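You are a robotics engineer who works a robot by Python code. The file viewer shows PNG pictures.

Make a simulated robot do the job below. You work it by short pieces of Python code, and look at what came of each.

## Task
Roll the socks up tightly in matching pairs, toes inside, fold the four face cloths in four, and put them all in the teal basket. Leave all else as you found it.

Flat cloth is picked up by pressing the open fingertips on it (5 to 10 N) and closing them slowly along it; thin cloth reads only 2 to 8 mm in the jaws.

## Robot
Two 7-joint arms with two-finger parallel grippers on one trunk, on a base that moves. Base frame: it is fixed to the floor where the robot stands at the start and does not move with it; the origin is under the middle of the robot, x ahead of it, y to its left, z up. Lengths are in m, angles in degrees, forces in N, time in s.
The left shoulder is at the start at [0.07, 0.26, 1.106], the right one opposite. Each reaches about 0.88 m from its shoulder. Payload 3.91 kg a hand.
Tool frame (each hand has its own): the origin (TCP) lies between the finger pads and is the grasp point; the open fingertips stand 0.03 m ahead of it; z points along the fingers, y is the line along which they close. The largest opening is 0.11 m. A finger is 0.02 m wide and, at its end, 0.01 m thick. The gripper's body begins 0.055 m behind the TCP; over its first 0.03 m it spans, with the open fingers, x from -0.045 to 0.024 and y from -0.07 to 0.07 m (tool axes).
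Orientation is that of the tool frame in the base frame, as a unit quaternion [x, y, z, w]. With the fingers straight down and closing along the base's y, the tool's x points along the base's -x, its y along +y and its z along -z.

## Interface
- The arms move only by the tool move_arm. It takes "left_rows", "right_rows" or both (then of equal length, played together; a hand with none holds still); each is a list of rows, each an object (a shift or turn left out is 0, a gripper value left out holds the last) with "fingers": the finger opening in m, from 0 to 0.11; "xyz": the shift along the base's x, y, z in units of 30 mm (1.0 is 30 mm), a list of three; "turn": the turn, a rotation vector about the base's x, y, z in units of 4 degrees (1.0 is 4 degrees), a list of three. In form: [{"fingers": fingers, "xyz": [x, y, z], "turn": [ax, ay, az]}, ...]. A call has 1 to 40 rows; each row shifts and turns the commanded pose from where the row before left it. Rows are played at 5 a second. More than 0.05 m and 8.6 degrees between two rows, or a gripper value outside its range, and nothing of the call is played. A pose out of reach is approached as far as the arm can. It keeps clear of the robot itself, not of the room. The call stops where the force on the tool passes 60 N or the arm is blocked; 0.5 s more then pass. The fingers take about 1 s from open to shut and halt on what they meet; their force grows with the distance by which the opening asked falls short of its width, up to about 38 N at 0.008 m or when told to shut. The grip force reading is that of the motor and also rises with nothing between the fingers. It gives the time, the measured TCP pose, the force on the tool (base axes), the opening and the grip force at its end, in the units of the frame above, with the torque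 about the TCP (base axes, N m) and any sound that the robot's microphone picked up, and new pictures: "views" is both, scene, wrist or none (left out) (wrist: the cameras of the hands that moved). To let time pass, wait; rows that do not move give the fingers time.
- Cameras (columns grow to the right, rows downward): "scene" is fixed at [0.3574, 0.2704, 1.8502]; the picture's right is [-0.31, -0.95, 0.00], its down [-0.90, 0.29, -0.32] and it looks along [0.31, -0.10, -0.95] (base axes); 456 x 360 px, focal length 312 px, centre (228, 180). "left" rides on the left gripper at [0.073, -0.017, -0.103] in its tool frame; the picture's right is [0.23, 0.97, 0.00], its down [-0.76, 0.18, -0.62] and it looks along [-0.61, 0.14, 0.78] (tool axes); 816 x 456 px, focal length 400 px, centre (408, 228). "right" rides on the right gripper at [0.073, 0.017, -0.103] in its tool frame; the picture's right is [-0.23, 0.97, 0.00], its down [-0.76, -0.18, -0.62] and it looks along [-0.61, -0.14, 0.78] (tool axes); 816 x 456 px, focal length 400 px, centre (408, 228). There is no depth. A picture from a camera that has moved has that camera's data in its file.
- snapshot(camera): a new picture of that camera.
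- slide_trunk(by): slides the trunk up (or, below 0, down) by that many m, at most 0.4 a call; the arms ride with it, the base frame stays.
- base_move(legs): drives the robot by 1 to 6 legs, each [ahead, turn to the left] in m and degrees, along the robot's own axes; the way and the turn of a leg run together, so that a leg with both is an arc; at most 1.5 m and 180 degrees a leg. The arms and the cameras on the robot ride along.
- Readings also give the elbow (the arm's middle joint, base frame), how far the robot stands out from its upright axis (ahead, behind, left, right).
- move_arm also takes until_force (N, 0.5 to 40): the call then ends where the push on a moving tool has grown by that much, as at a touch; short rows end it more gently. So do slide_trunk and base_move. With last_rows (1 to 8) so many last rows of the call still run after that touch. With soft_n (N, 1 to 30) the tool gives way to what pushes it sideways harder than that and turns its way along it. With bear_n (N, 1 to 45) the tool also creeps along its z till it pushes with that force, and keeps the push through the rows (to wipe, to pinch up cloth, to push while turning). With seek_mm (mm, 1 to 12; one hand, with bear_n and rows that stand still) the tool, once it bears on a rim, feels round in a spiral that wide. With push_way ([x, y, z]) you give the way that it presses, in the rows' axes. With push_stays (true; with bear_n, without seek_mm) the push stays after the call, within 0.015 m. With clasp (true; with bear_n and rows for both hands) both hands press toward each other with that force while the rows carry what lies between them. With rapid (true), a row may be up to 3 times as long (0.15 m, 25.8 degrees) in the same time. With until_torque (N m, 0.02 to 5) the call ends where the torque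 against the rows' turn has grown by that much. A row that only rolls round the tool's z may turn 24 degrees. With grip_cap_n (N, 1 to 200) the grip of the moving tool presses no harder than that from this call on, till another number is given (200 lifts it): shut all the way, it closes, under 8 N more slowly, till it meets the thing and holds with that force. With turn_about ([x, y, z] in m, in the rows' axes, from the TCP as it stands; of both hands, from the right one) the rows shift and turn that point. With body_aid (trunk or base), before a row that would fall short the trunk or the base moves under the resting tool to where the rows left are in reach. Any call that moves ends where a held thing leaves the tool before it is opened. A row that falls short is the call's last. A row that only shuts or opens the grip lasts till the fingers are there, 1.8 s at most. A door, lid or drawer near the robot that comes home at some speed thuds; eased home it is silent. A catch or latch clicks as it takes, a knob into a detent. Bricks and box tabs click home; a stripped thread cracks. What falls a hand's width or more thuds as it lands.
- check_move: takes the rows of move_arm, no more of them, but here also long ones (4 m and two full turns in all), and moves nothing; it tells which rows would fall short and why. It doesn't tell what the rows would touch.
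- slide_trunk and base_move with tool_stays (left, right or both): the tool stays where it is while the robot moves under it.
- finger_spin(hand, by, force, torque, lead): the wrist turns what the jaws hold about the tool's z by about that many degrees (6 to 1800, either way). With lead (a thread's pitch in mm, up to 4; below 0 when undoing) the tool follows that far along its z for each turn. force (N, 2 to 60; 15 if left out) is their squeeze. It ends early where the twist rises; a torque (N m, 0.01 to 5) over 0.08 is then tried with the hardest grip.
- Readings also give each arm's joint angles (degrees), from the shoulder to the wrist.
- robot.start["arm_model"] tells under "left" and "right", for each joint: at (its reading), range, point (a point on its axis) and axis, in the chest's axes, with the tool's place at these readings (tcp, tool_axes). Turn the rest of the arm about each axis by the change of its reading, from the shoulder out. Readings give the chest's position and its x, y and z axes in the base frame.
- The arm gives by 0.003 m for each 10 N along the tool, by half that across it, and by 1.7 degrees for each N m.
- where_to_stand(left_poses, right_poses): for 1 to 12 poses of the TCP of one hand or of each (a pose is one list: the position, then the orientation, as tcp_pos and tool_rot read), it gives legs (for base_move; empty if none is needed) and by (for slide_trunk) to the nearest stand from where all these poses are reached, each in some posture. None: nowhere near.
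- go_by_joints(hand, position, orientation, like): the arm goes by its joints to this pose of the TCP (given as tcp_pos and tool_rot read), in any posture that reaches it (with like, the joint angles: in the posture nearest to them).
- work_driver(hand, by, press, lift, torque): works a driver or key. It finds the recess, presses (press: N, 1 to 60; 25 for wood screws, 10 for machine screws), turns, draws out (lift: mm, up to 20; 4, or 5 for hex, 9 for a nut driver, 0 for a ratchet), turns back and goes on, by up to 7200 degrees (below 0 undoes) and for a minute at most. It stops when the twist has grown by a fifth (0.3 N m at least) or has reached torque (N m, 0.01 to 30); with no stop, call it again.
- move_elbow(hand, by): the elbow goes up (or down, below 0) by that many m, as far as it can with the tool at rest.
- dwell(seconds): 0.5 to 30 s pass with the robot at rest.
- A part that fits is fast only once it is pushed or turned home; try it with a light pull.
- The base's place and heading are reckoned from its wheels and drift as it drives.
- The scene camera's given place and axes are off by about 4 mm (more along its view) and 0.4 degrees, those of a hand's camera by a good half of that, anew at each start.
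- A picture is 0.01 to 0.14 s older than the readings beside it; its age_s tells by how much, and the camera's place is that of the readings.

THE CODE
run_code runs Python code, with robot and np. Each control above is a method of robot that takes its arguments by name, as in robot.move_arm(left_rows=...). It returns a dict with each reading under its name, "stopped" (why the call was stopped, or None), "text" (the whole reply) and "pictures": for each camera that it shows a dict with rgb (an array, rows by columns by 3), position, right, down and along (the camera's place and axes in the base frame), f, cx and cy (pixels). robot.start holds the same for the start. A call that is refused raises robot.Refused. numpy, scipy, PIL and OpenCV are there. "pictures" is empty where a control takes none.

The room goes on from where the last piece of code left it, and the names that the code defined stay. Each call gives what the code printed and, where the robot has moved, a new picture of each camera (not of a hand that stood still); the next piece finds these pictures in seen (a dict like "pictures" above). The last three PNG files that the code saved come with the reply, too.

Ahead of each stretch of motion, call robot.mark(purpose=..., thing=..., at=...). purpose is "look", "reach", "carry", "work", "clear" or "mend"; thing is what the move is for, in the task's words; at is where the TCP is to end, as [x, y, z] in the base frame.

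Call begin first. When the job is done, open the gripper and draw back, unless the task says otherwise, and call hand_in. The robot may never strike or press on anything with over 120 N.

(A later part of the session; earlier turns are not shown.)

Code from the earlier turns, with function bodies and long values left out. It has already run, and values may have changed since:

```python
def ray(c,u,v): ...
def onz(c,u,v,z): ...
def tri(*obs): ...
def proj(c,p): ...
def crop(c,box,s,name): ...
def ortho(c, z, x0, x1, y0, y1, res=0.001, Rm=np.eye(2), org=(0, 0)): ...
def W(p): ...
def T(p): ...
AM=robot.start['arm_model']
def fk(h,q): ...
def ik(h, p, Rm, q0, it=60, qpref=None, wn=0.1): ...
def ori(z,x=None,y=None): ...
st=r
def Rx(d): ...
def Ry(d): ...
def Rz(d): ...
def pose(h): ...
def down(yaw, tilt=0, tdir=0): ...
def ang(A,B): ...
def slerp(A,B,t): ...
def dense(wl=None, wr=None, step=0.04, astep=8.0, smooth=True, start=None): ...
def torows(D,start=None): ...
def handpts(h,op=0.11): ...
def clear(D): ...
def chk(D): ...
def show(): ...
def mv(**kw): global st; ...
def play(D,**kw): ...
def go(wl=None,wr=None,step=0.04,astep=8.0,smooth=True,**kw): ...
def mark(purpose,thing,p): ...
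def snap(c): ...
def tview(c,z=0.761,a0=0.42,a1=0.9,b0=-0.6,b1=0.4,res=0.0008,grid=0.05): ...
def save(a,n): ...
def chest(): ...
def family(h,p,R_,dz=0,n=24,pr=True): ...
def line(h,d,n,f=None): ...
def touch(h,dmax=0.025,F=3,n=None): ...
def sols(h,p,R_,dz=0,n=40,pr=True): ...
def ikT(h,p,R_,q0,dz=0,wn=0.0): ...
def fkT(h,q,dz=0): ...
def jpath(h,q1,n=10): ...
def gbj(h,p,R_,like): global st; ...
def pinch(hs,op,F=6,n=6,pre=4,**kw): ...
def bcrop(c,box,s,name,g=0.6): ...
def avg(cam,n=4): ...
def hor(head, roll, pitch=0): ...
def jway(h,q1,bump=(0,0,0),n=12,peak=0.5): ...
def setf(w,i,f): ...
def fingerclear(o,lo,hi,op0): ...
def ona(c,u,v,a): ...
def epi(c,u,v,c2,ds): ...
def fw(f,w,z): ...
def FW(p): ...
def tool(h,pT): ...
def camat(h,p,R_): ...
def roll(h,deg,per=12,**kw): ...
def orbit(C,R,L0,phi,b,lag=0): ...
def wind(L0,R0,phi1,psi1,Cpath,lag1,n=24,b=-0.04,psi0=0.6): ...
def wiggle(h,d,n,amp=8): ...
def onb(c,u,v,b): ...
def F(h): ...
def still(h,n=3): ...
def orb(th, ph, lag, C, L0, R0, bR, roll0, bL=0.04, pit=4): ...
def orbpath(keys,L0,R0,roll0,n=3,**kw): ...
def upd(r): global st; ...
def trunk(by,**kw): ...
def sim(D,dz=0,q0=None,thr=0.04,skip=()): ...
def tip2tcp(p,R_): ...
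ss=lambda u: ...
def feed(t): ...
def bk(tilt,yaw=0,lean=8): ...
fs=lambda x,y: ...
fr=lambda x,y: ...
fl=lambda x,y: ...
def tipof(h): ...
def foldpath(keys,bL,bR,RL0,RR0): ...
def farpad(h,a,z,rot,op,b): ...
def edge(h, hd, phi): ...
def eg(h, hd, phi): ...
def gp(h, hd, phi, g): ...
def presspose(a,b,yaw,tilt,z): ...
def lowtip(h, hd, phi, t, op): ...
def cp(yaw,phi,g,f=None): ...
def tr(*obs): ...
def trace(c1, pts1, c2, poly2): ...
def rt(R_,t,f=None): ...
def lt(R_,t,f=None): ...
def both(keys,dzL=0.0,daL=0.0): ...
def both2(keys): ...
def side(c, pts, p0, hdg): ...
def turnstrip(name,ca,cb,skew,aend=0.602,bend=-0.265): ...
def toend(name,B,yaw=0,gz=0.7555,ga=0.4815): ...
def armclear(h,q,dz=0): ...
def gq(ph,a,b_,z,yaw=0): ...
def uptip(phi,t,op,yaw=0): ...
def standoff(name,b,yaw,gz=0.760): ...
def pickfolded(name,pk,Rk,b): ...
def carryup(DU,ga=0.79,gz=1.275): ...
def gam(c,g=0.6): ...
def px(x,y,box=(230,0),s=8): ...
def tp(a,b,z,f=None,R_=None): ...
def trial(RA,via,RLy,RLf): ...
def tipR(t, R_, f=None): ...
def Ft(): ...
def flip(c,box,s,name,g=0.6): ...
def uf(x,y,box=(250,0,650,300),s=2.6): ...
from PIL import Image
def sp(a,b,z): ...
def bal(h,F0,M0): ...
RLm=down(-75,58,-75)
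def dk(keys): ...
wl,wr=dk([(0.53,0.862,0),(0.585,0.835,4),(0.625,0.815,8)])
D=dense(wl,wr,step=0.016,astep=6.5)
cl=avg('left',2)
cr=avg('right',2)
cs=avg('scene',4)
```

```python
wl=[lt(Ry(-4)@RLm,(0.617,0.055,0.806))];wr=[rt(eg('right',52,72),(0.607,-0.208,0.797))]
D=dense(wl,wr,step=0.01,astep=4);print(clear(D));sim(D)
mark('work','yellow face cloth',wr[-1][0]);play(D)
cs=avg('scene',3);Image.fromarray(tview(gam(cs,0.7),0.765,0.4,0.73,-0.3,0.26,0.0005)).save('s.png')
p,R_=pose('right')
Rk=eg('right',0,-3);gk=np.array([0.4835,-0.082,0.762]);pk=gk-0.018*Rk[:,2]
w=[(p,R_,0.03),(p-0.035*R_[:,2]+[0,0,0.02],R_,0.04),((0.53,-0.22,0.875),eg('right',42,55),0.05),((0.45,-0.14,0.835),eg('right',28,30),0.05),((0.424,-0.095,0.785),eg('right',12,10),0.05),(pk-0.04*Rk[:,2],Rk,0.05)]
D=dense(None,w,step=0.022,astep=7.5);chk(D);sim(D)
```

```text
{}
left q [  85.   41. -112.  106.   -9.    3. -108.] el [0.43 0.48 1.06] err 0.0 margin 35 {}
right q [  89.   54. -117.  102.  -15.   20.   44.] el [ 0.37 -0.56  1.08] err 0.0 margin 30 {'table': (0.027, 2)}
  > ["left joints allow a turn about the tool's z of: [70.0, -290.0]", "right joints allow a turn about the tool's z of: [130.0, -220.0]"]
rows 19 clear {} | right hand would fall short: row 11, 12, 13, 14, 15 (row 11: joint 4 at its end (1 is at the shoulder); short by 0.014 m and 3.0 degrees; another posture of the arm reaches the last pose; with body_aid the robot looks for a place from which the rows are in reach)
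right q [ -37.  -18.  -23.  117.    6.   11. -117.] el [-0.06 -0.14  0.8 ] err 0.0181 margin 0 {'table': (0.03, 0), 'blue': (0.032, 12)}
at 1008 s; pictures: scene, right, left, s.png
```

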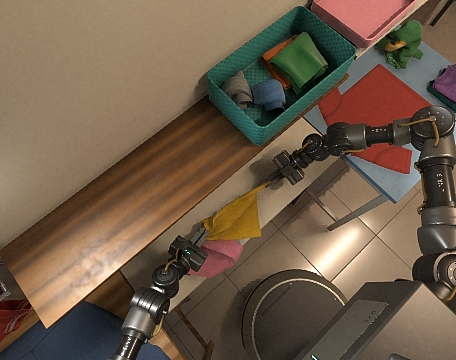

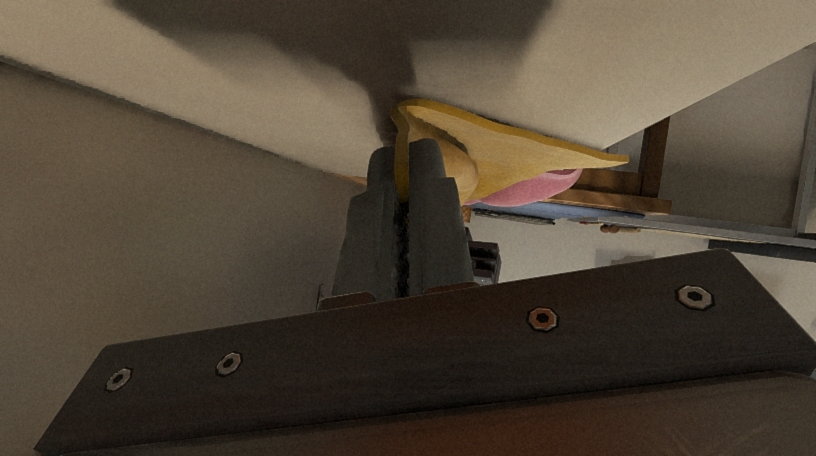

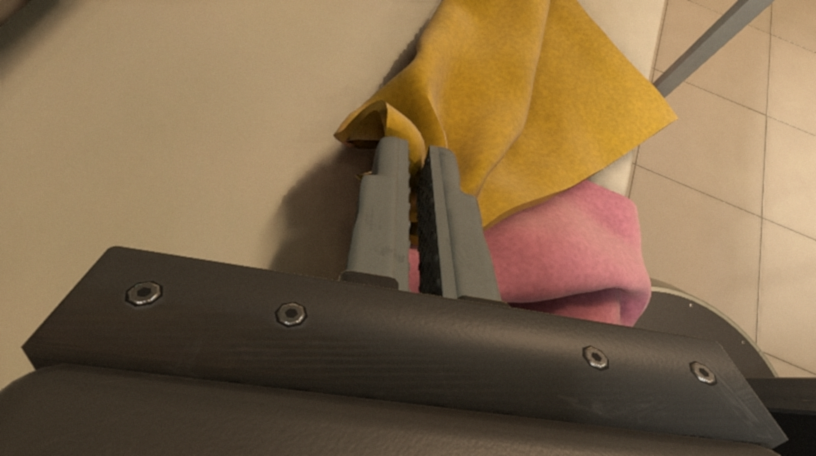

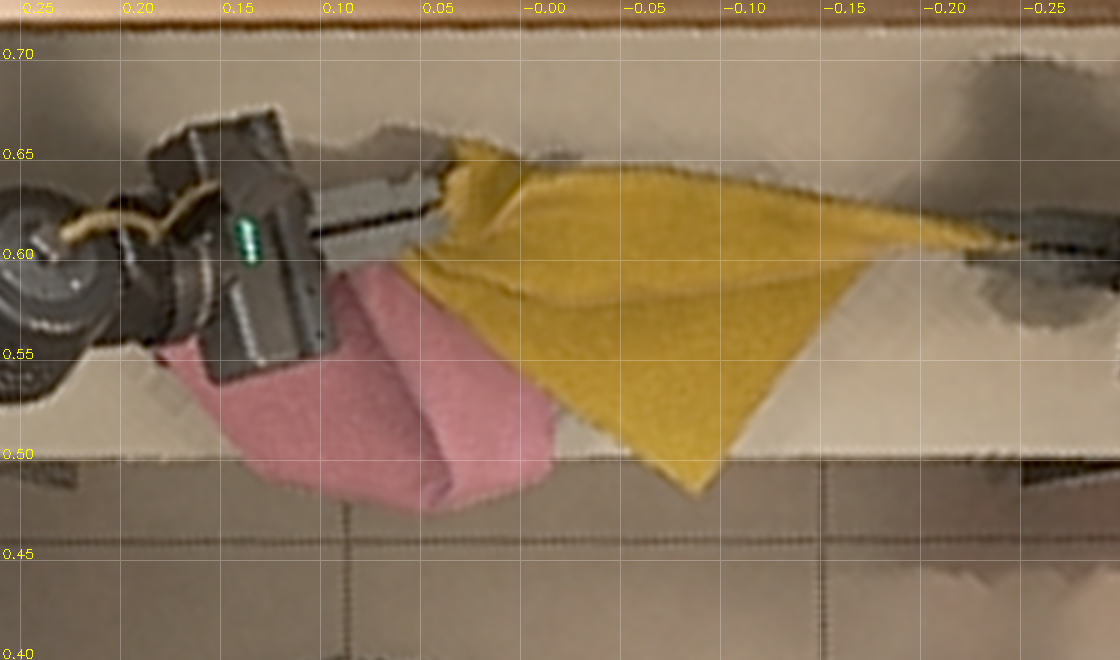

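```python
q0=np.array(st['right_joint angles'],float);rg=np.array(AM['right']['range']);print(rg.T)
for b in(-0.089,-0.15,-0.2):
  for hd in(10,20,30,40,50):
    Rk=eg('right',hd,-3);gk=np.array([0.485,b,0.762]);pk=gk-0.018*Rk[:,2]
    w=[((0.53,b-0.13,0.875),eg('right',46,55),0.05),(pk-0.045*Rk[:,2]+[0,-0.02,0.05],eg('right',hd+5,22),0.05),(pk-0.035*Rk[:,2],Rk,0.05),(pk,Rk,0.05)]
    D=dense(None,w,step=0.025,astep=7.5);print(b,hd,end=' ');sim(D,thr=0.03);print('     ',robot.check_move(**torows(D))['text'][:110])
```

```text
[[ -66.  -23. -147.    2.  -84. -115. -172.]
 [ 170.  147.  147.  144.   84.  115.  172.]]
-0.089 10 right q [ -29.  -12.  -17.  119.   -2.   -0. -109.] el [-0.03 -0.18  0.77] err 0.0182 margin 0 {'blue': (-0.006, 7), 'table': (-0.001, 14)}
      right hand would fall short: row 7, 8, 9, 10 (row 7: joint 4 at its end (1 is at the shoulder); short by 0.013
-0.089 20 right q [-24.   2. -24. 120.   2.  -4. -99.] el [ 0.   -0.28  0.74] err 0.0116 margin 0 {'table': (-0.001, 14)}
      right hand would fall short: row 8, 9, 10 (row 8: joint 4 at its end (1 is at the shoulder); short by 0.025 m 
-0.089 30 right q [ -6.  28. -53. 120.  27.  -6. -84.] el [ 0.11 -0.43  0.76] err 0.0001 margin 0 {'blue': (0.026, 8), 'table': (-0.0, 14)}
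      every row is in reach
-0.089 40 right q [  33.   39. -108.  118.   60.   -8.  -67.] el [ 0.29 -0.49  0.83] err 0.0 margin 4 {'table': (0.001, 13), 'blue': (0.007, 12)}
      every row is in reach
-0.089 50 right q [  42.   43. -114.  117.   53.   -3.  -58.] el [ 0.32 -0.51  0.87] err 0.0 margin 9 {'table': (0.003, 13), 'blue': (0.028, 12)}
      every row is in reach
-0.15 10 right q [ -29.   -2.  -15.  122.    1.   -2. -100.] el [-0.02 -0.25  0.76] err 0.0231 margin 0 {'table': (-0.001, 15)}
      right hand would fall short: row 8, 9, 10, 11 (row 8: joint 4 at its end (1 is at the shoulder); short by 0.01
-0.15 20 right q [-24.  13. -21. 123.   5.  -3. -89.] el [ 0.   -0.35  0.75] err 0.0118 margin 0 {'table': (-0.001, 15)}
      right hand would fall short: row 9, 10, 11 (row 9: joint 4 at its end (1 is at the shoulder); short by 0.019 m
-0.15 30 right q [  31.   42. -111.  120.   73.   -7.  -70.] el [ 0.27 -0.51  0.84] err 0.0 margin 0 {'blue': (0.004, 13), 'table': (-0.0, 14)}
      every row is in reach
-0.15 40 right q [  40.   47. -118.  119.   66.   -3.  -60.] el [ 0.3  -0.53  0.88] err 0.0 margin 6 {'table': (0.001, 14), 'blue': (0.02, 13)}
      every row is in reach
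-0.15 50 right q [  47.   50. -122.  116.   57.    4.  -52.] el [ 0.31 -0.54  0.91] err 0.0 margin 12 {'table': (0.003, 13)}
      every row is in reach
-0.2 10 right q [-28.   6. -13. 124.   4.  -2. -92.] el [-0.02 -0.31  0.76] err 0.0195 margin 0 {'table': (-0.001, 16)}
      right hand would fall short: row 10, 11, 12 (row 10: joint 4 at its end (1 is at the shoulder); short by 0.02 
-0.2 20 right q [-25.  21. -19. 124.   6.  -1. -82.] el [ 0.01 -0.4   0.76] err 0.0045 margin 0 {'table': (-0.001, 16)}
      right hand would fall short: row 11 (row 11: joint 4 at its end (1 is at the shoulder); short by 0.02 m and 5.
-0.2 30 right q [  38.   48. -122.  120.   78.   -4.  -63.] el [ 0.29 -0.53  0.87] err 0.0 margin 3 {'blue': (0.015, 14), 'table': (-0.0, 15)}
      every row is in reach
-0.2 40 right q [  45.   52. -127.  117.   69.    2.  -54.] el [ 0.3  -0.55  0.91] err 0.0 margin 9 {'table': (0.001, 15)}
      every row is in reach
-0.2 50 right q [  51.   55. -128.  114.   60.   10.  -47.] el [ 0.3  -0.57  0.94] err 0.0 margin 14 {'table': (0.003, 15), 'blue': (0.026, 14)}
      every row is in reach
at 1008 s; pictures: scene
```

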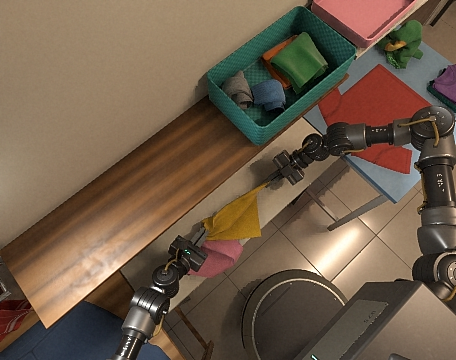

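```python
b=-0.089
for phi in(35,45,55):
  for hd in(10,20,30):
    Rk=eg('right',hd,phi)
    k1=lowtip('right',hd,phi,(0.492,b,0.738),0.06)
    w=[((0.55,b-0.14,0.875),eg('right',44,65),0.05),(k1[0]+[-0.035,-0.03,0.06],eg('right',hd+5,phi+5),0.06),(k1[0]+[-0.02,0,0.0],Rk,0.06),k1]
    D=dense(None,w,step=0.025,astep=7.5);print(phi,hd,end=' ');sim(D,thr=0.03);print('     ',robot.check_move(**torows(D))['text'][:110])
```

```text
35 10 right q [  63.   26. -107.  135.  -16.  -98.   31.] el [ 0.44 -0.41  0.93] err 0.0257 margin 0 {'table': (-0.007, 12)}
      right hand would fall short: row 7, 8, 9 (row 7: joint 4 at its end (1 is at the shoulder); short by 0.006 m a
35 20 right q [-15. -23.   1. 136. -35. -68. -80.] el [ 0.07 -0.13  0.76] err 0.0207 margin 0 {'blue': (0.01, 9), 'table': (-0.007, 12)}
      right hand would fall short: row 8, 9 (row 8: joint 4 at its end (1 is at the shoulder); short by 0.018 m and 
35 30 right q [ 23.  39. -68. 135.  12. -59. -34.] el [ 0.26 -0.49  0.82] err 0.0074 margin 0 {'table': (-0.007, 12), 'blue': (-0.009, 11)}
      right hand would fall short: row 9 (row 9: joint 4 at its end (1 is at the shoulder); short by 0.019 m and 4.0
45 10 right q [ 101.  -23. -146.  135.  -83.  -60.  169.] el [ 0.47 -0.11  1.14] err 0.0141 margin 0 {'table': (-0.01, 12)}
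      right hand would fall short: row 8, 9 (row 8: joint 3, 4 at its end (1 is at the shoulder); short by 0.011 m a
45 20 right q [  97.    6. -137.  135.  -46.  -73.  105.] el [ 0.51 -0.29  1.13] err 0.0096 margin 0 {'table': (-0.01, 12)}
      right hand would fall short: row 9 (row 9: joint 3, 4 at its end (1 is at the shoulder); short by 0.022 m and 
45 30 right q [  66.   41. -108.  134.   -1.  -60.   17.] el [ 0.4  -0.5   0.97] err 0.0 margin 0 {'table': (-0.01, 12)}
      every row is in reach
55 10 right q [ 106.   -4. -137.  131.  -55.  -51.  127.] el [ 0.5  -0.22  1.18] err 0.0 margin 0 {'table': (-0.01, 12)}
      every row is in reach
55 20 right q [  96.   17. -128.  133.  -40.  -57.   90.] el [ 0.5  -0.36  1.12] err 0.0 margin 1 {'table': (-0.01, 12)}
      every row is in reach
55 30 right q [  84.   36. -119.  132.  -19.  -50.   51.] el [ 0.45 -0.47  1.05] err 0.0 margin 3 {'table': (-0.01, 12)}
      every row is in reach
at 1008 s; pictures: scene
```

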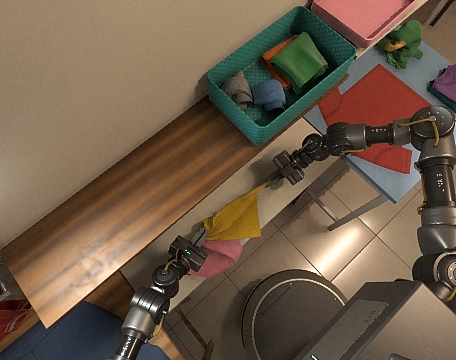

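```python
hd,phi=28,60;Rk=eg('right',hd,phi);bA=-0.089
k1=lowtip('right',hd,phi,(0.494,bA+0.014,0.738),0.075)
p,R_=pose('right')
w0=[(p,R_,0.025),(p-0.03*R_[:,2]+[0,0,0.012],R_,0.03),((0.57,-0.22,0.875),eg('right',44,68),0.05),(k1[0]+[-0.012,-0.015,0.06],eg('right',hd+3,phi+3),0.075),(k1[0]+[-0.014,0,0.025],Rk,0.075)]
D=dense(None,w0,step=0.022,astep=7.5);chk(D);sim(D)
D2=dense(None,w0+[(k1[0]+[-0.014,0,0.0],Rk,0.075),k1],step=0.022,astep=7.5);chk(D2);sim(D2)
```

```text
rows 14 clear {} | every row is in reach
right q [  95.   28. -121.  133.  -33.  -45.   76.] el [ 0.48 -0.42  1.11] err 0.0 margin 10 {'table': (0.012, 13)}
rows 16 clear {} | every row is in reach
right q [  90.   29. -121.  128.  -29.  -44.   68.] el [ 0.47 -0.43  1.09] err 0.0 margin 10 {'table': (-0.01, 15)}
at 1008 s; pictures: scene
```

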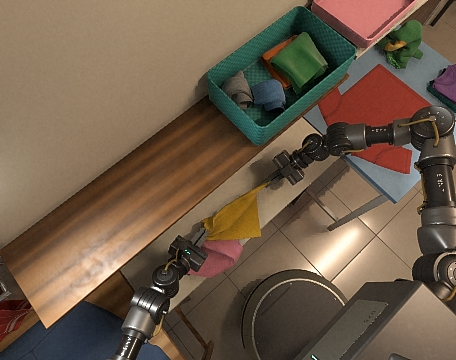

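```python
mark('reach','yellow face cloth',k1[0])
mv(right_rows=[{'fingers':0.025}])
D=dense(None,w0[1:],step=0.022,astep=7.5);play(D);show()
cl=avg('left',2);cr=avg('right',2);cs=avg('scene',4)
flip(cr,(150,0,816,330),1.8,'r.png',0.55)
```

```text
> ["right joints allow a turn about the tool's z of: [130.0, -220.0]"]
  > ["right joints allow a turn about the tool's z of: [90.0, -240.0]"]
left p [0.6104 0.0748 0.8292] z [ 0.25 -0.82 -0.51] x [ 0.08 -0.51  0.86] op 0.0065 gf 8.9 F [ 0.2 -1.1  0.2] q [84.6, 41.3, -111.5, 105.7, -8.7, 3.2, -108.3] el [0.43 0.48 1.06]
right p [ 0.4993 -0.0889  0.8043] z [ 0.44  0.47 -0.76] x [ 0.24 -0.88 -0.41] op 0.0748 gf 0.1 F [-0.2 -0.9  0.2] q [93.9, 28.1, -120.2, 133.1, -33.1, -45.7, 74.9] el [ 0.48 -0.43  1.11]
t 1011.8 chest z 1.1015 stopped None []
at 1012 s; pictures: scene, right, r.png
```

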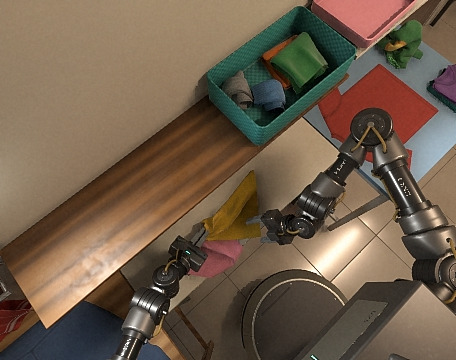

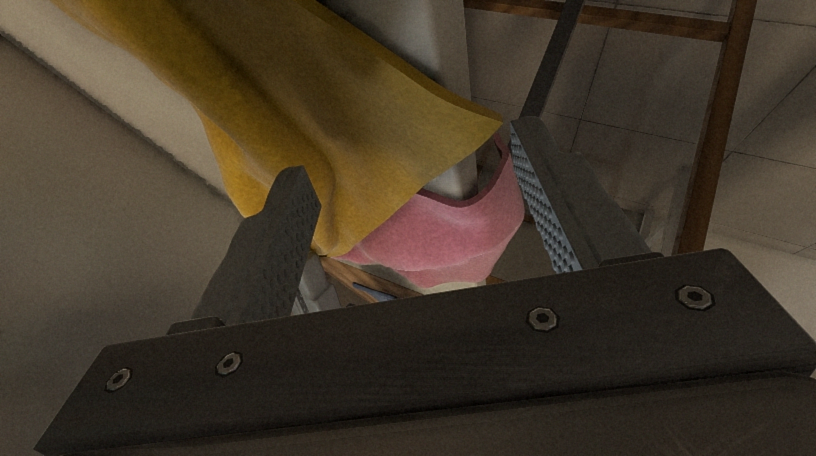

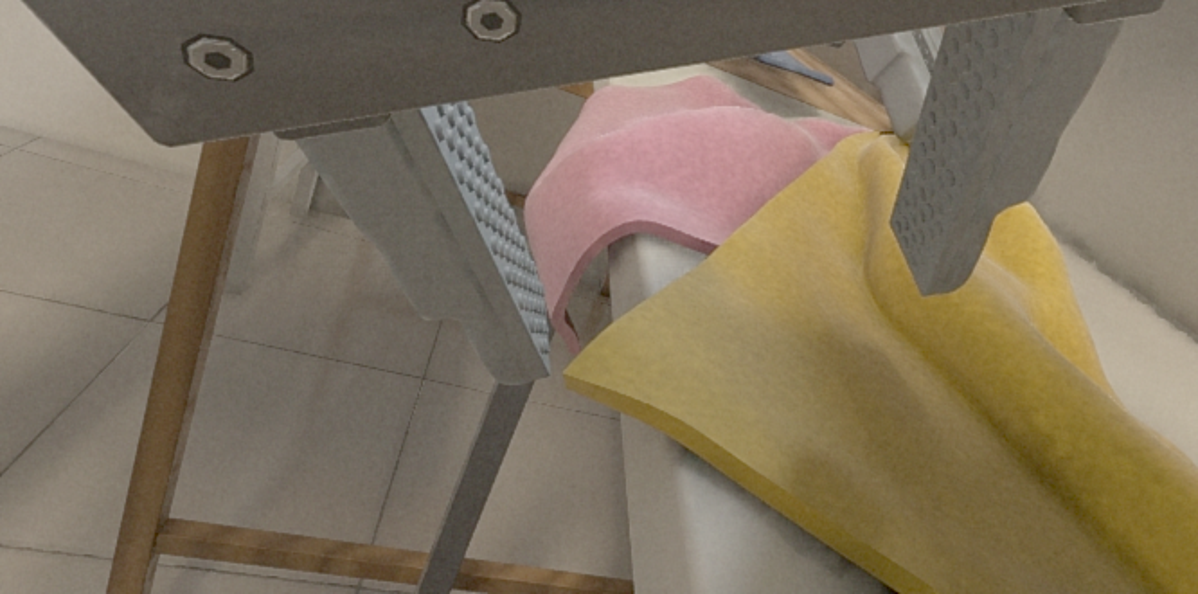

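```python
bcrop(cl,(516,0,816,240),3.5,'l0.png',0.7)
print(T(onz(cr,502,123,0.766)),T(onz(cr,502,123,0.762)),T(onz(cr,502,123,0.77)))
p,R_=pose('right');print('lower tip',p+0.03*R_[:,2]-Ry(60)@np.array([0,0,1.])*0.0374)
```

```text
[ 0.4809 -0.0905  0.766 ] [ 0.4823 -0.0848  0.762 ] [ 0.4796 -0.0962  0.77  ]
lower tip [ 0.4802 -0.0747  0.7628]
at 1012 s; pictures: l0.png
```

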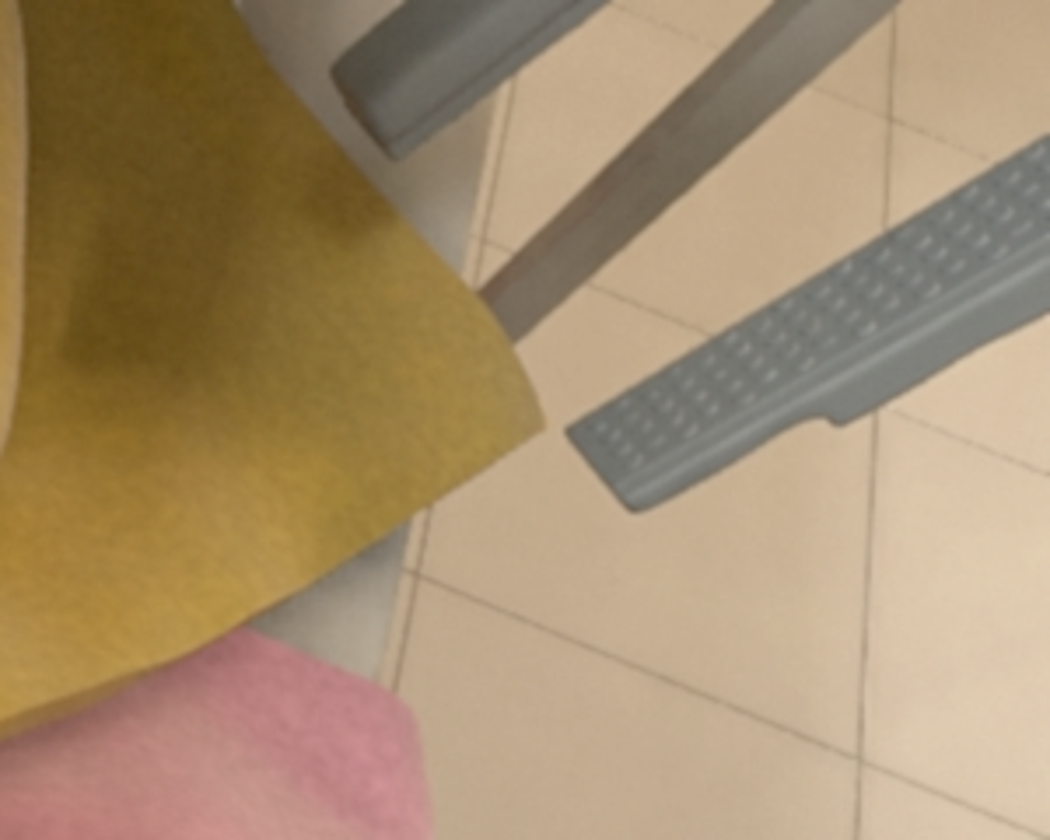

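```python
A_,e=tr((cl,516+545/3.5,428/3.5),(cr,502,123));print(A_,e)
bA=A_[1]
k1=lowtip('right',hd,phi,(0.4945,bA+0.013,0.738),0.075)
k0=lowtip('right',hd,phi,(0.482,bA+0.013,0.748),0.075)
k2=lowtip('right',hd,phi,(0.496,bA+0.010,0.764),0.075)
D=dense(None,[k0,k1,k2],step=0.009,smooth=False);print(clear(D));play(D);show()
bcrop(avg('left',2),(516,0,816,240),3.5,'l0.png',0.7);flip(avg('right',2),(250,0,716,300),2.2,'r.png',0.55)
```

```text
[ 0.4833 -0.0819  0.7597] [0.0004, 0.0004]
{}
  > ["right joints allow a turn about the tool's z of: [90.0, -240.0]"]
left p [0.6104 0.0747 0.8291] z [ 0.25 -0.82 -0.51] x [ 0.08 -0.51  0.86] op 0.0065 gf 9.0 F [ 0.6 -1.1  0.3] q [84.6, 41.3, -111.5, 105.6, -8.7, 3.2, -108.3] el [0.43 0.48 1.06]
right p [ 0.5151 -0.0856  0.8055] z [ 0.44  0.46 -0.77] x [ 0.23 -0.89 -0.4 ] op 0.0748 gf 0.1 F [ 0.  -0.9  0. ] q [94.7, 27.4, -119.7, 130.2, -33.5, -42.8, 75.3] el [ 0.48 -0.42  1.11]
t 1013.7 chest z 1.102 stopped None []
at 1014 s; pictures: scene, right, l0.png, r.png
```

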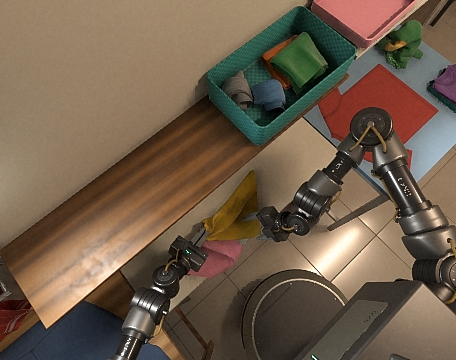

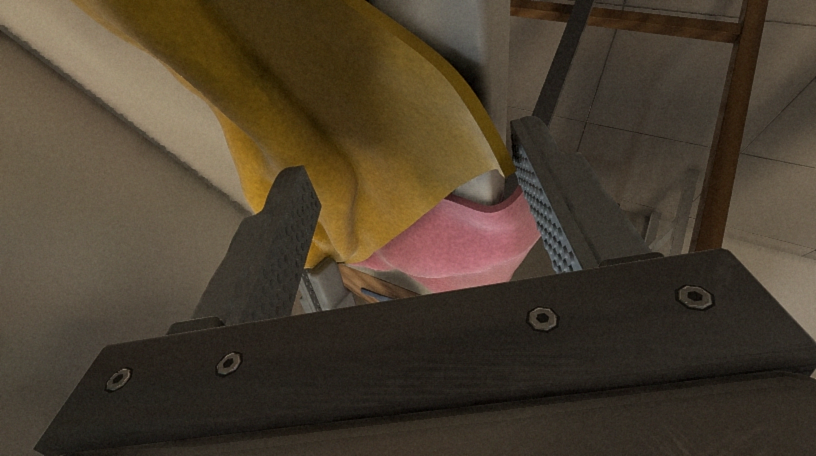

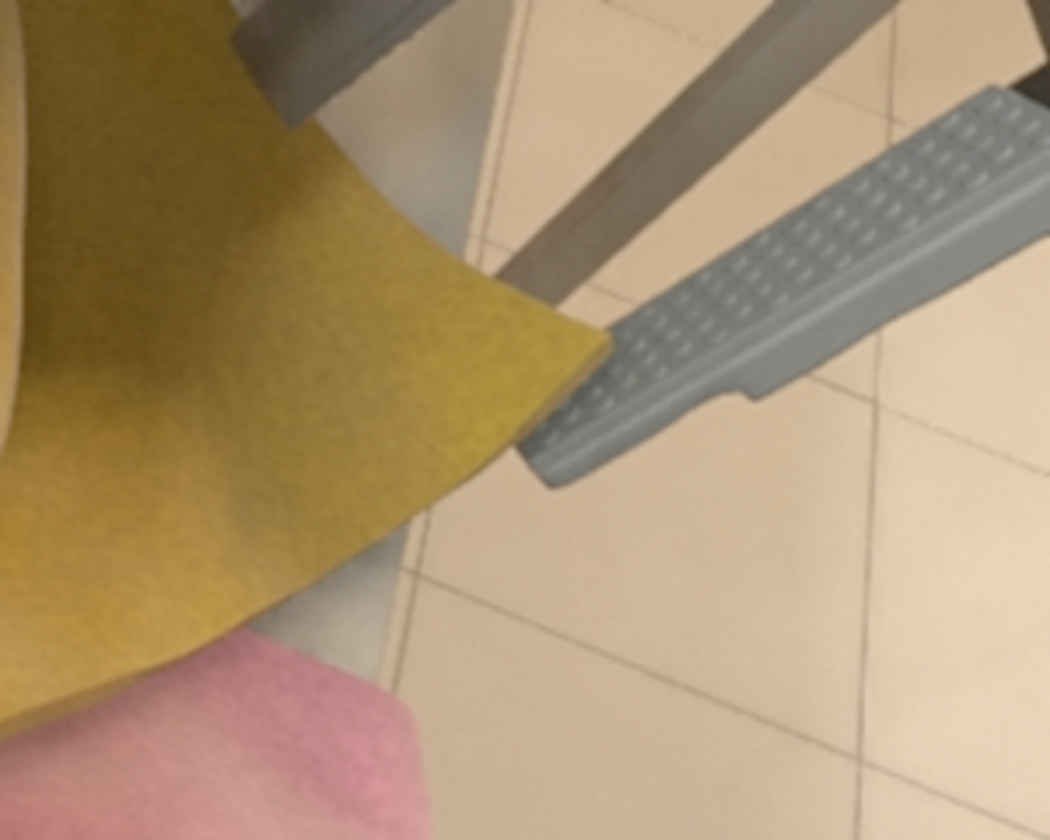

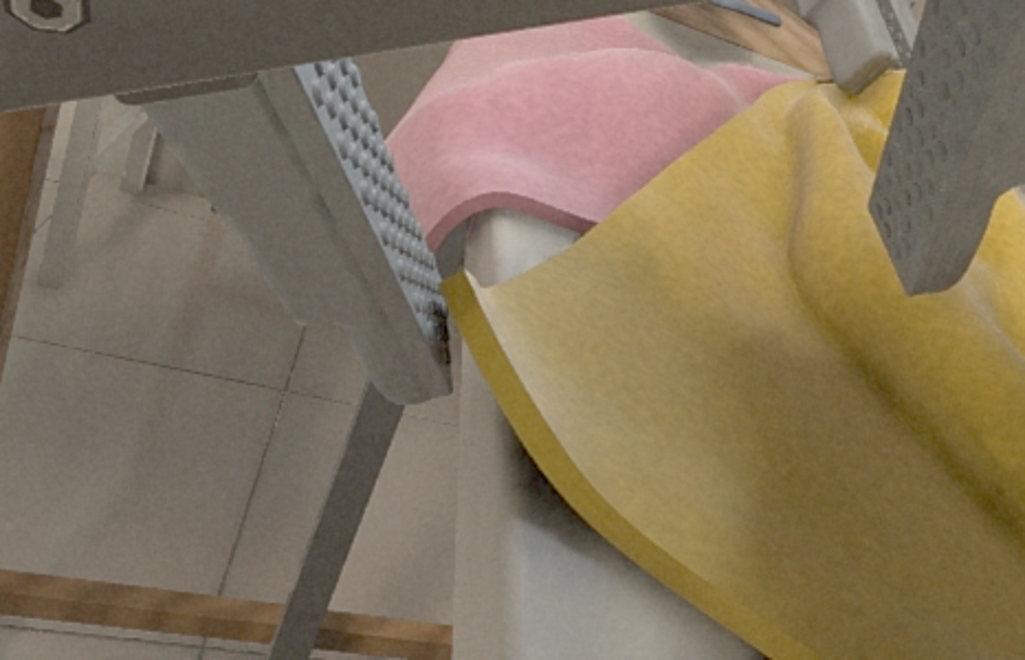

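```python
ks=[lowtip('right',hd,phi,(0.496+0.004*t,bA+0.010-0.004*t,0.764+0.003*t),op) for t,op in[(0.3,0.055),(0.6,0.036),(0.8,0.02),(1,0.008)]]
# fingers lead the arm slightly
D={'right':[[k[0],k[1],f] for k,f in zip(ks,[0.045,0.028,0.014,0.0])]+[[lowtip('right',hd,phi,(0.5,bA+0.006,0.767),0.003)[0],Rk,0.0]]}
mark('work','yellow face cloth',D['right'][-1][0]);play(D);mv(right_rows=[{}]);show()
bcrop(avg('left',2),(516,0,816,240),3.5,'l0.png',0.7);flip(avg('right',2),(250,0,716,300),2.2,'r.png',0.55)
```

```text
> ["right joints allow a turn about the tool's z of: [100.0, -240.0]"]
  > ["right joints allow a turn about the tool's z of: [100.0, -240.0]"]
left p [0.6103 0.0749 0.8291] z [ 0.25 -0.82 -0.51] x [ 0.08 -0.51  0.86] op 0.0065 gf 8.5 F [ 0.2 -1.2  0.3] q [84.5, 41.3, -111.5, 105.6, -8.7, 3.2, -108.3] el [0.43 0.48 1.06]
right p [ 0.4881 -0.0903  0.7922] z [ 0.45  0.47 -0.76] x [ 0.24 -0.88 -0.41] op 0.0027 gf 37.7 F [ 1.  -0.3  3.3] q [91.1, 28.4, -120.3, 133.9, -32.2, -48.7, 72.9] el [ 0.48 -0.43  1.09]
t 1015.3 chest z 1.1021 stopped None []
at 1015 s; pictures: scene, right, l0.png, r.png
```

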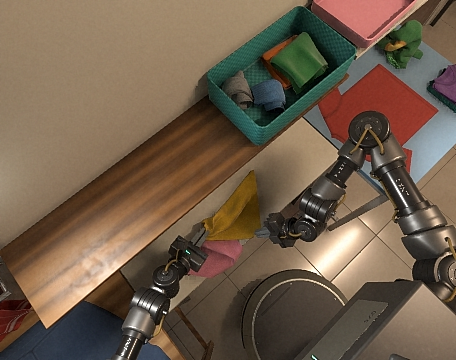

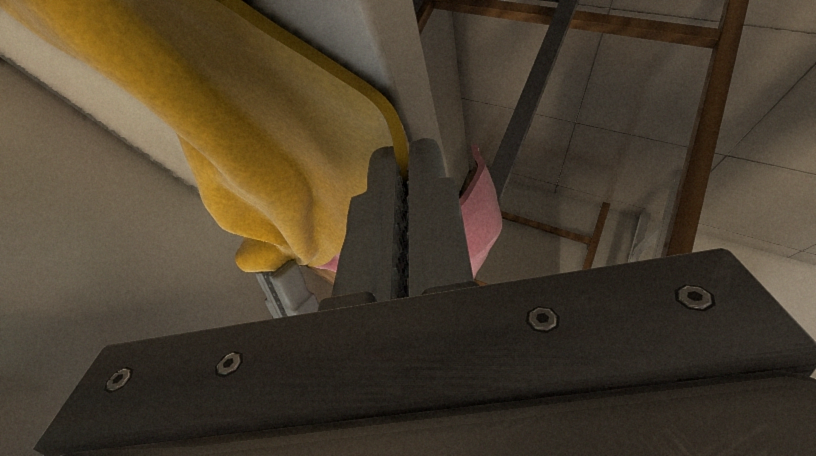

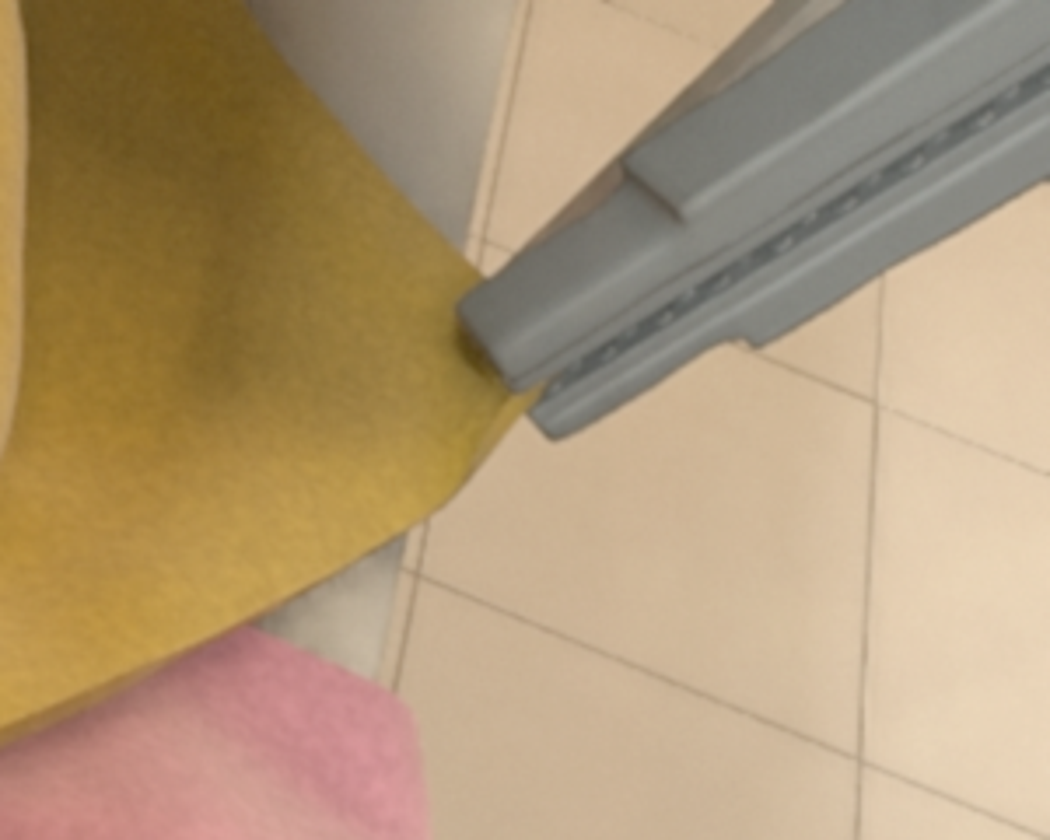

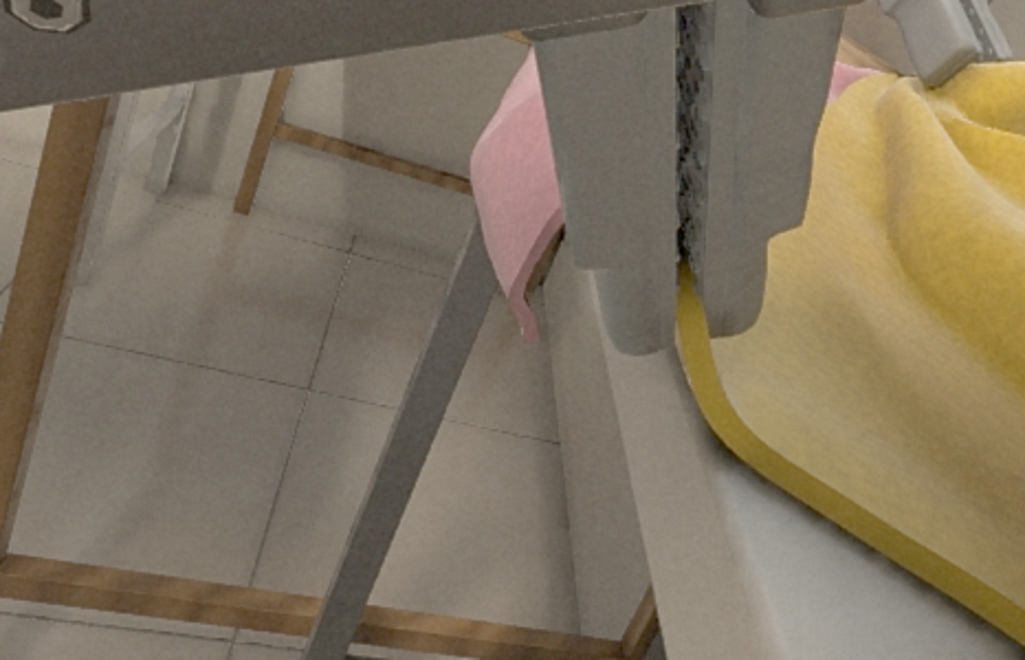

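```python
wr=[rt(eg('right',36,66),(0.515,-0.095,0.85)),rt(eg('right',46,80),(0.575,-0.125,0.92)),rt(eg('right',52,86),(0.65,-0.15,0.905)),rt(eg('right',52,80),(0.705,-0.155,0.85))]
RLn=down(-85,60,-85)
wl=[lt(pose('left')[1],(0.617,0.052,0.815)),lt(RLm,(0.62,0.045,0.84)),lt(RLn,(0.655,0.04,0.855)),lt(RLn,(0.70,0.04,0.84))]
D=dense(wl,wr,step=0.02,astep=6);chk(D);sim(D)
print([round(float(np.linalg.norm((a[0]+a[1]@np.array([-0.01,0,0.03]))-(b[0]+b[1]@np.array([0,0,0.03])))),3) for a,b in zip(D['left'],D['right'])])
```

```text
rows 18 clear {('right', 'shelf'): (-0.023, 12), ('right', 'bFront'): (-0.005, 12)} | every row is in reach
left q [  89.   30. -110.   78.  -13.   32. -107.] el [0.47 0.41 1.08] err 0.0 margin 36 {'shelf': (0.01, 17)}
right q [  94.   37. -115.   80.  -20.   35.   57.] el [ 0.45 -0.48  1.11] err 0.0 margin 9 {'table': (0.018, 0), 'shelf': (-0.037, 14), 'bFront': (-0.019, 14)}
[0.177, 0.176, 0.178, 0.18, 0.181, 0.182, 0.184, 0.186, 0.19, 0.192, 0.193, 0.193, 0.194, 0.195, 0.195, 0.195, 0.195, 0.195]
at 1015 s; pictures: scene
```

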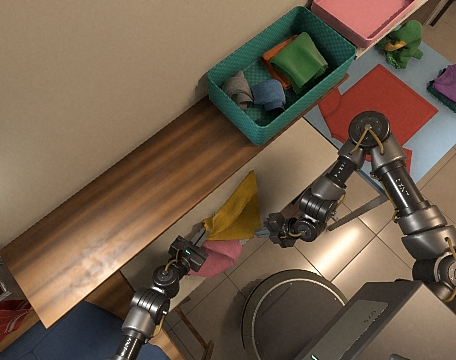

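```python
wr=[rt(eg('right',40,66),(0.512,-0.098,0.845)),rt(eg('right',54,74),(0.565,-0.135,0.895)),rt(eg('right',58,74),(0.635,-0.153,0.868)),rt(eg('right',57,74),(0.70,-0.158,0.828))]
RLn=down(-85,62,-85)
wl=[lt(pose('left')[1],(0.617,0.052,0.815)),lt(RLm,(0.62,0.045,0.835)),lt(RLn,(0.655,0.04,0.838)),lt(RLn,(0.695,0.04,0.824))]
D=dense(wl,wr,step=0.02,astep=6);chk(D);sim(D)
print([round(float(np.linalg.norm((a[0]+a[1]@np.array([-0.01,0,0.03]))-(b[0]+b[1]@np.array([0,0,0.03])))),3) for a,b in zip(D['left'],D['right'])])
```

```text
rows 16 clear {} | every row is in reach
left q [  86.   31. -110.   78.  -11.   32. -108.] el [0.47 0.42 1.07] err 0.0 margin 36 {'shelf': (0.031, 15)}
right q [  88.   40. -113.   81.  -13.   34.   51.] el [ 0.44 -0.5   1.08] err 0.0 margin 9 {'table': (0.018, 0), 'shelf': (0.026, 12)}
[0.178, 0.179, 0.181, 0.184, 0.186, 0.188, 0.192, 0.195, 0.196, 0.195, 0.195, 0.196, 0.196, 0.196, 0.197, 0.198]
at 1015 s; pictures: scene
```

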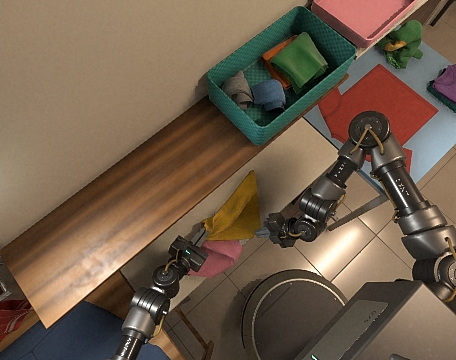

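```python
mark('work','yellow face cloth',wr[-1][0]);play(D);show()
cl=avg('left',2);cr=avg('right',2);cs=avg('scene',4)
flip(cr,(300,0,816,300),2.3,'r.png',0.55)
bcrop(cl,(200,0,816,330),2,'l0.png',0.7)
Image.fromarray(tview(gam(cs,0.7),0.77,0.4,0.73,-0.3,0.26,0.0005)).save('s.png')
```

```text
> ["left joints allow a turn about the tool's z of: [80.0, -320.0]", "right joints allow a turn about the tool's z of: [160.0, -240.0]"]
left p [0.6933 0.06   0.8469] z [ 0.08 -0.88 -0.47] x [ 0.04 -0.47  0.88] op 0.0065 gf 8.8 F [ 0.1 -5.3 -0.4] q [85.3, 30.4, -109.2, 78.0, -11.5, 31.9, -108.8] el [0.47 0.42 1.07]
right p [ 0.6954 -0.182   0.842 ] z [ 0.14  0.84 -0.52] x [ 0.23 -0.54 -0.81] op 0.0027 gf 37.9 F [-0.2  2.9 -0.2] q [87.8, 40.0, -112.6, 79.8, -13.0, 34.9, 50.4] el [ 0.44 -0.49  1.08]
t 1019.0 chest z 1.1039 stopped None []
at 1019 s; pictures: scene, right, left, r.png, l0.png, s.png
```

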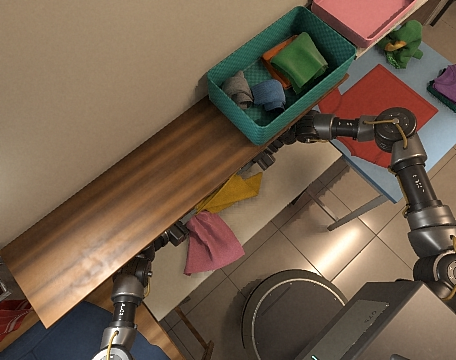

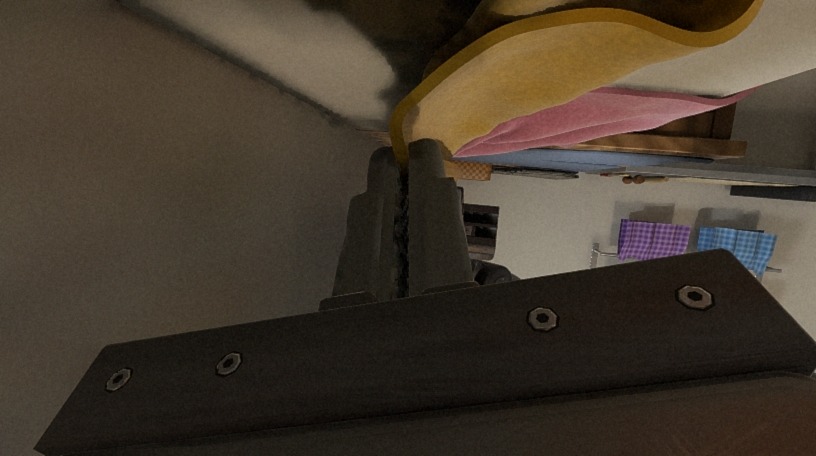

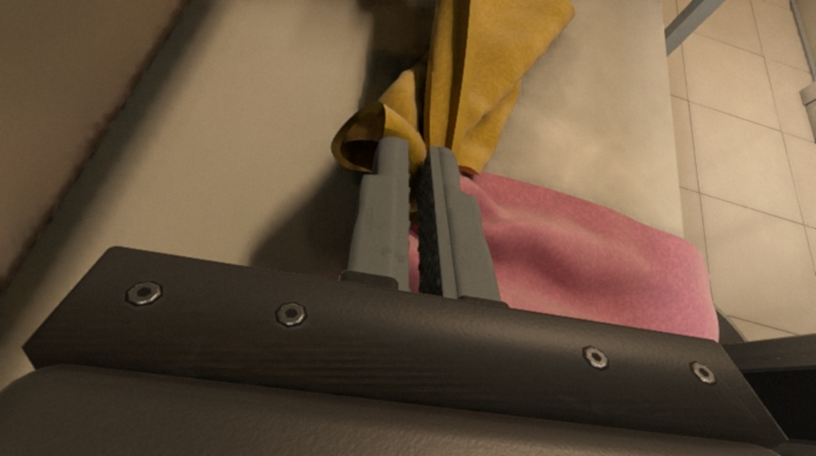

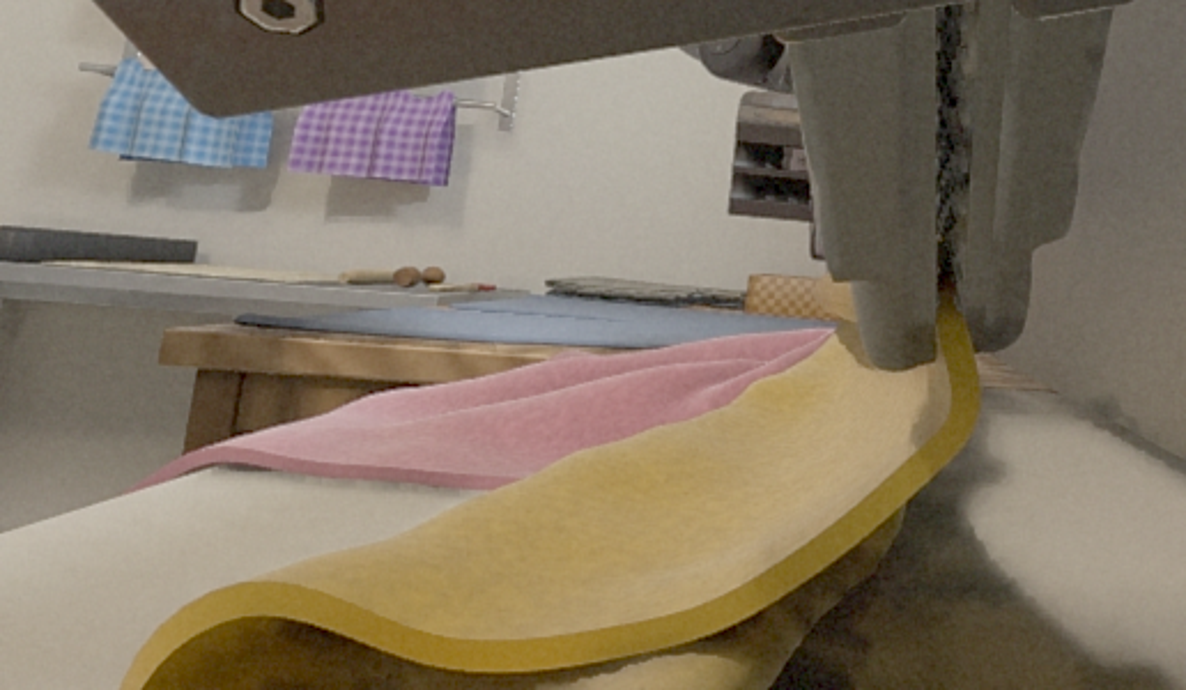

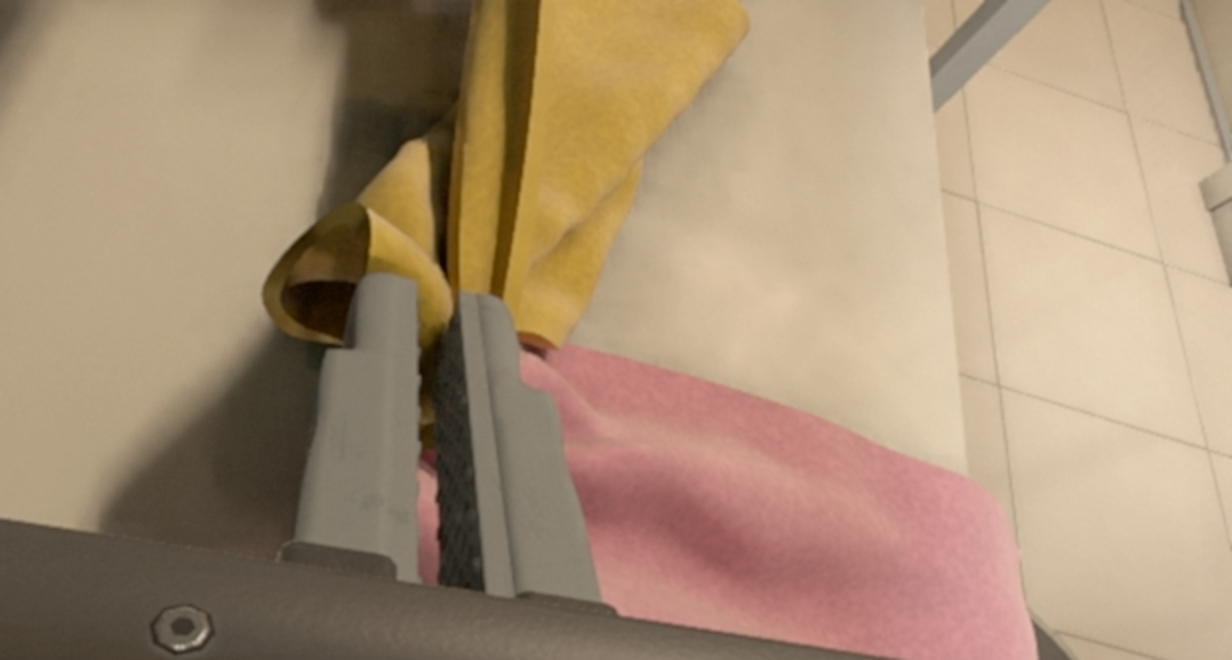

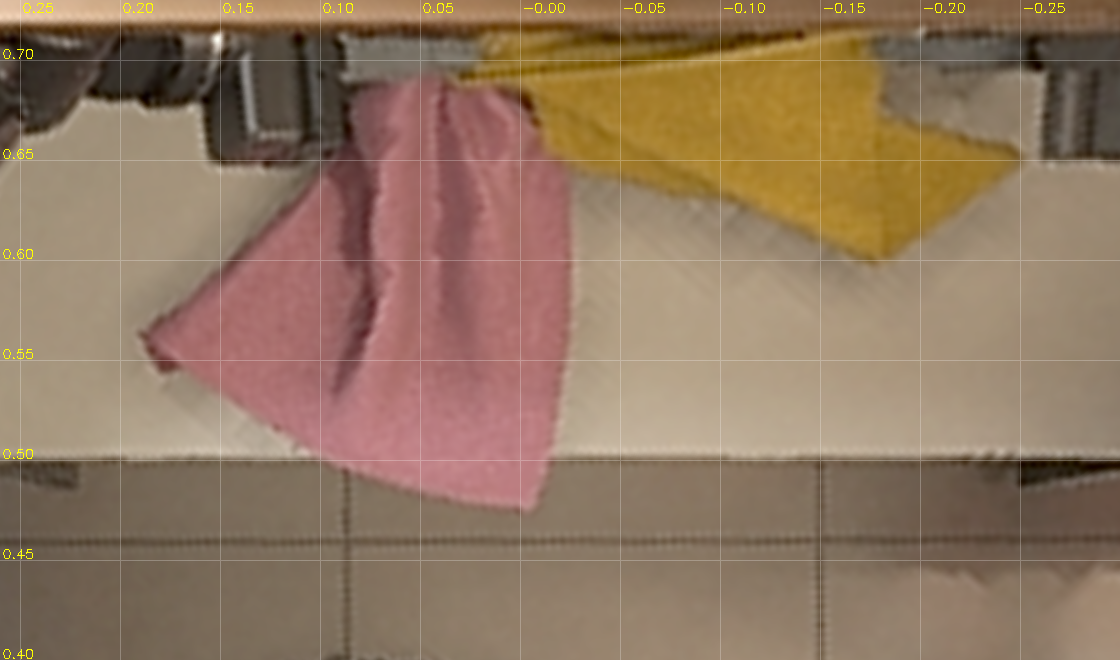

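```python
RLv=down(-70,50,-70)
w=[lt(RLn,(0.71,0.03,0.80))]
D=dense(w,None,step=0.012);print(clear(D));sim(D)
mark('clear','yellow face cloth',tip2tcp((0.64,0.10,0.85),RLv));play(D)
mv(left_rows=[{'fingers':0.03},{}])
w=[lt(RLn,(0.70,0.06,0.825),0.05),lt(RLv,(0.645,0.09,0.85),0.07)]
D=dense(w,None,step=0.02);print(clear(D));sim(D);play(D);show()
cl=avg('left',2);cr=avg('right',2);cs=avg('scene',4)
flip(cr,(300,0,816,300),2.3,'r.png',0.55)
bcrop(cl,(100,0,716,330),2,'l0.png',0.7)
Image.fromarray(tview(gam(cs,0.7),0.77,0.4,0.73,-0.3,0.26,0.0005)).save('s.png')
```

```text
{}
left q [  83.   27. -110.   71.  -10.   35. -110.] el [0.48 0.39 1.05] err 0.0 margin 37 {'shelf': (0.035, 0), 'table': (0.039, 2)}
  > ["left joints allow a turn about the tool's z of: [90.0, -330.0]"]
  > ["left joints allow a turn about the tool's z of: [90.0, -330.0]"]
{}
left q [  95.   41. -110.  104.  -23.    6.  -95.] el [0.43 0.48 1.12] err 0.0 margin 37 {'shelf': (0.011, 4)}
  > ["left joints allow a turn about the tool's z of: [80.0, -280.0]"]
left p [0.6397 0.1059 0.8768] z [ 0.26 -0.72 -0.64] x [ 0.22 -0.6   0.77] op 0.0704 gf 0.1 F [ 0.2 -1.2  0.2] q [96.1, 41.1, -112.1, 104.5, -21.6, 5.6, -94.9] el [0.43 0.48 1.12]
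right p [ 0.6958 -0.1831  0.8417] z [ 0.14  0.84 -0.52] x [ 0.23 -0.54 -0.81] op 0.0027 gf 37.7 F [-0.2 -0.9 -0.5] q [88.1, 40.1, -112.7, 80.1, -13.3, 34.5, 50.5] el [ 0.44 -0.49  1.08]
t 1023.1 chest z 1.1027 stopped None []
at 1023 s; pictures: scene, left, r.png, l0.png, s.png
```

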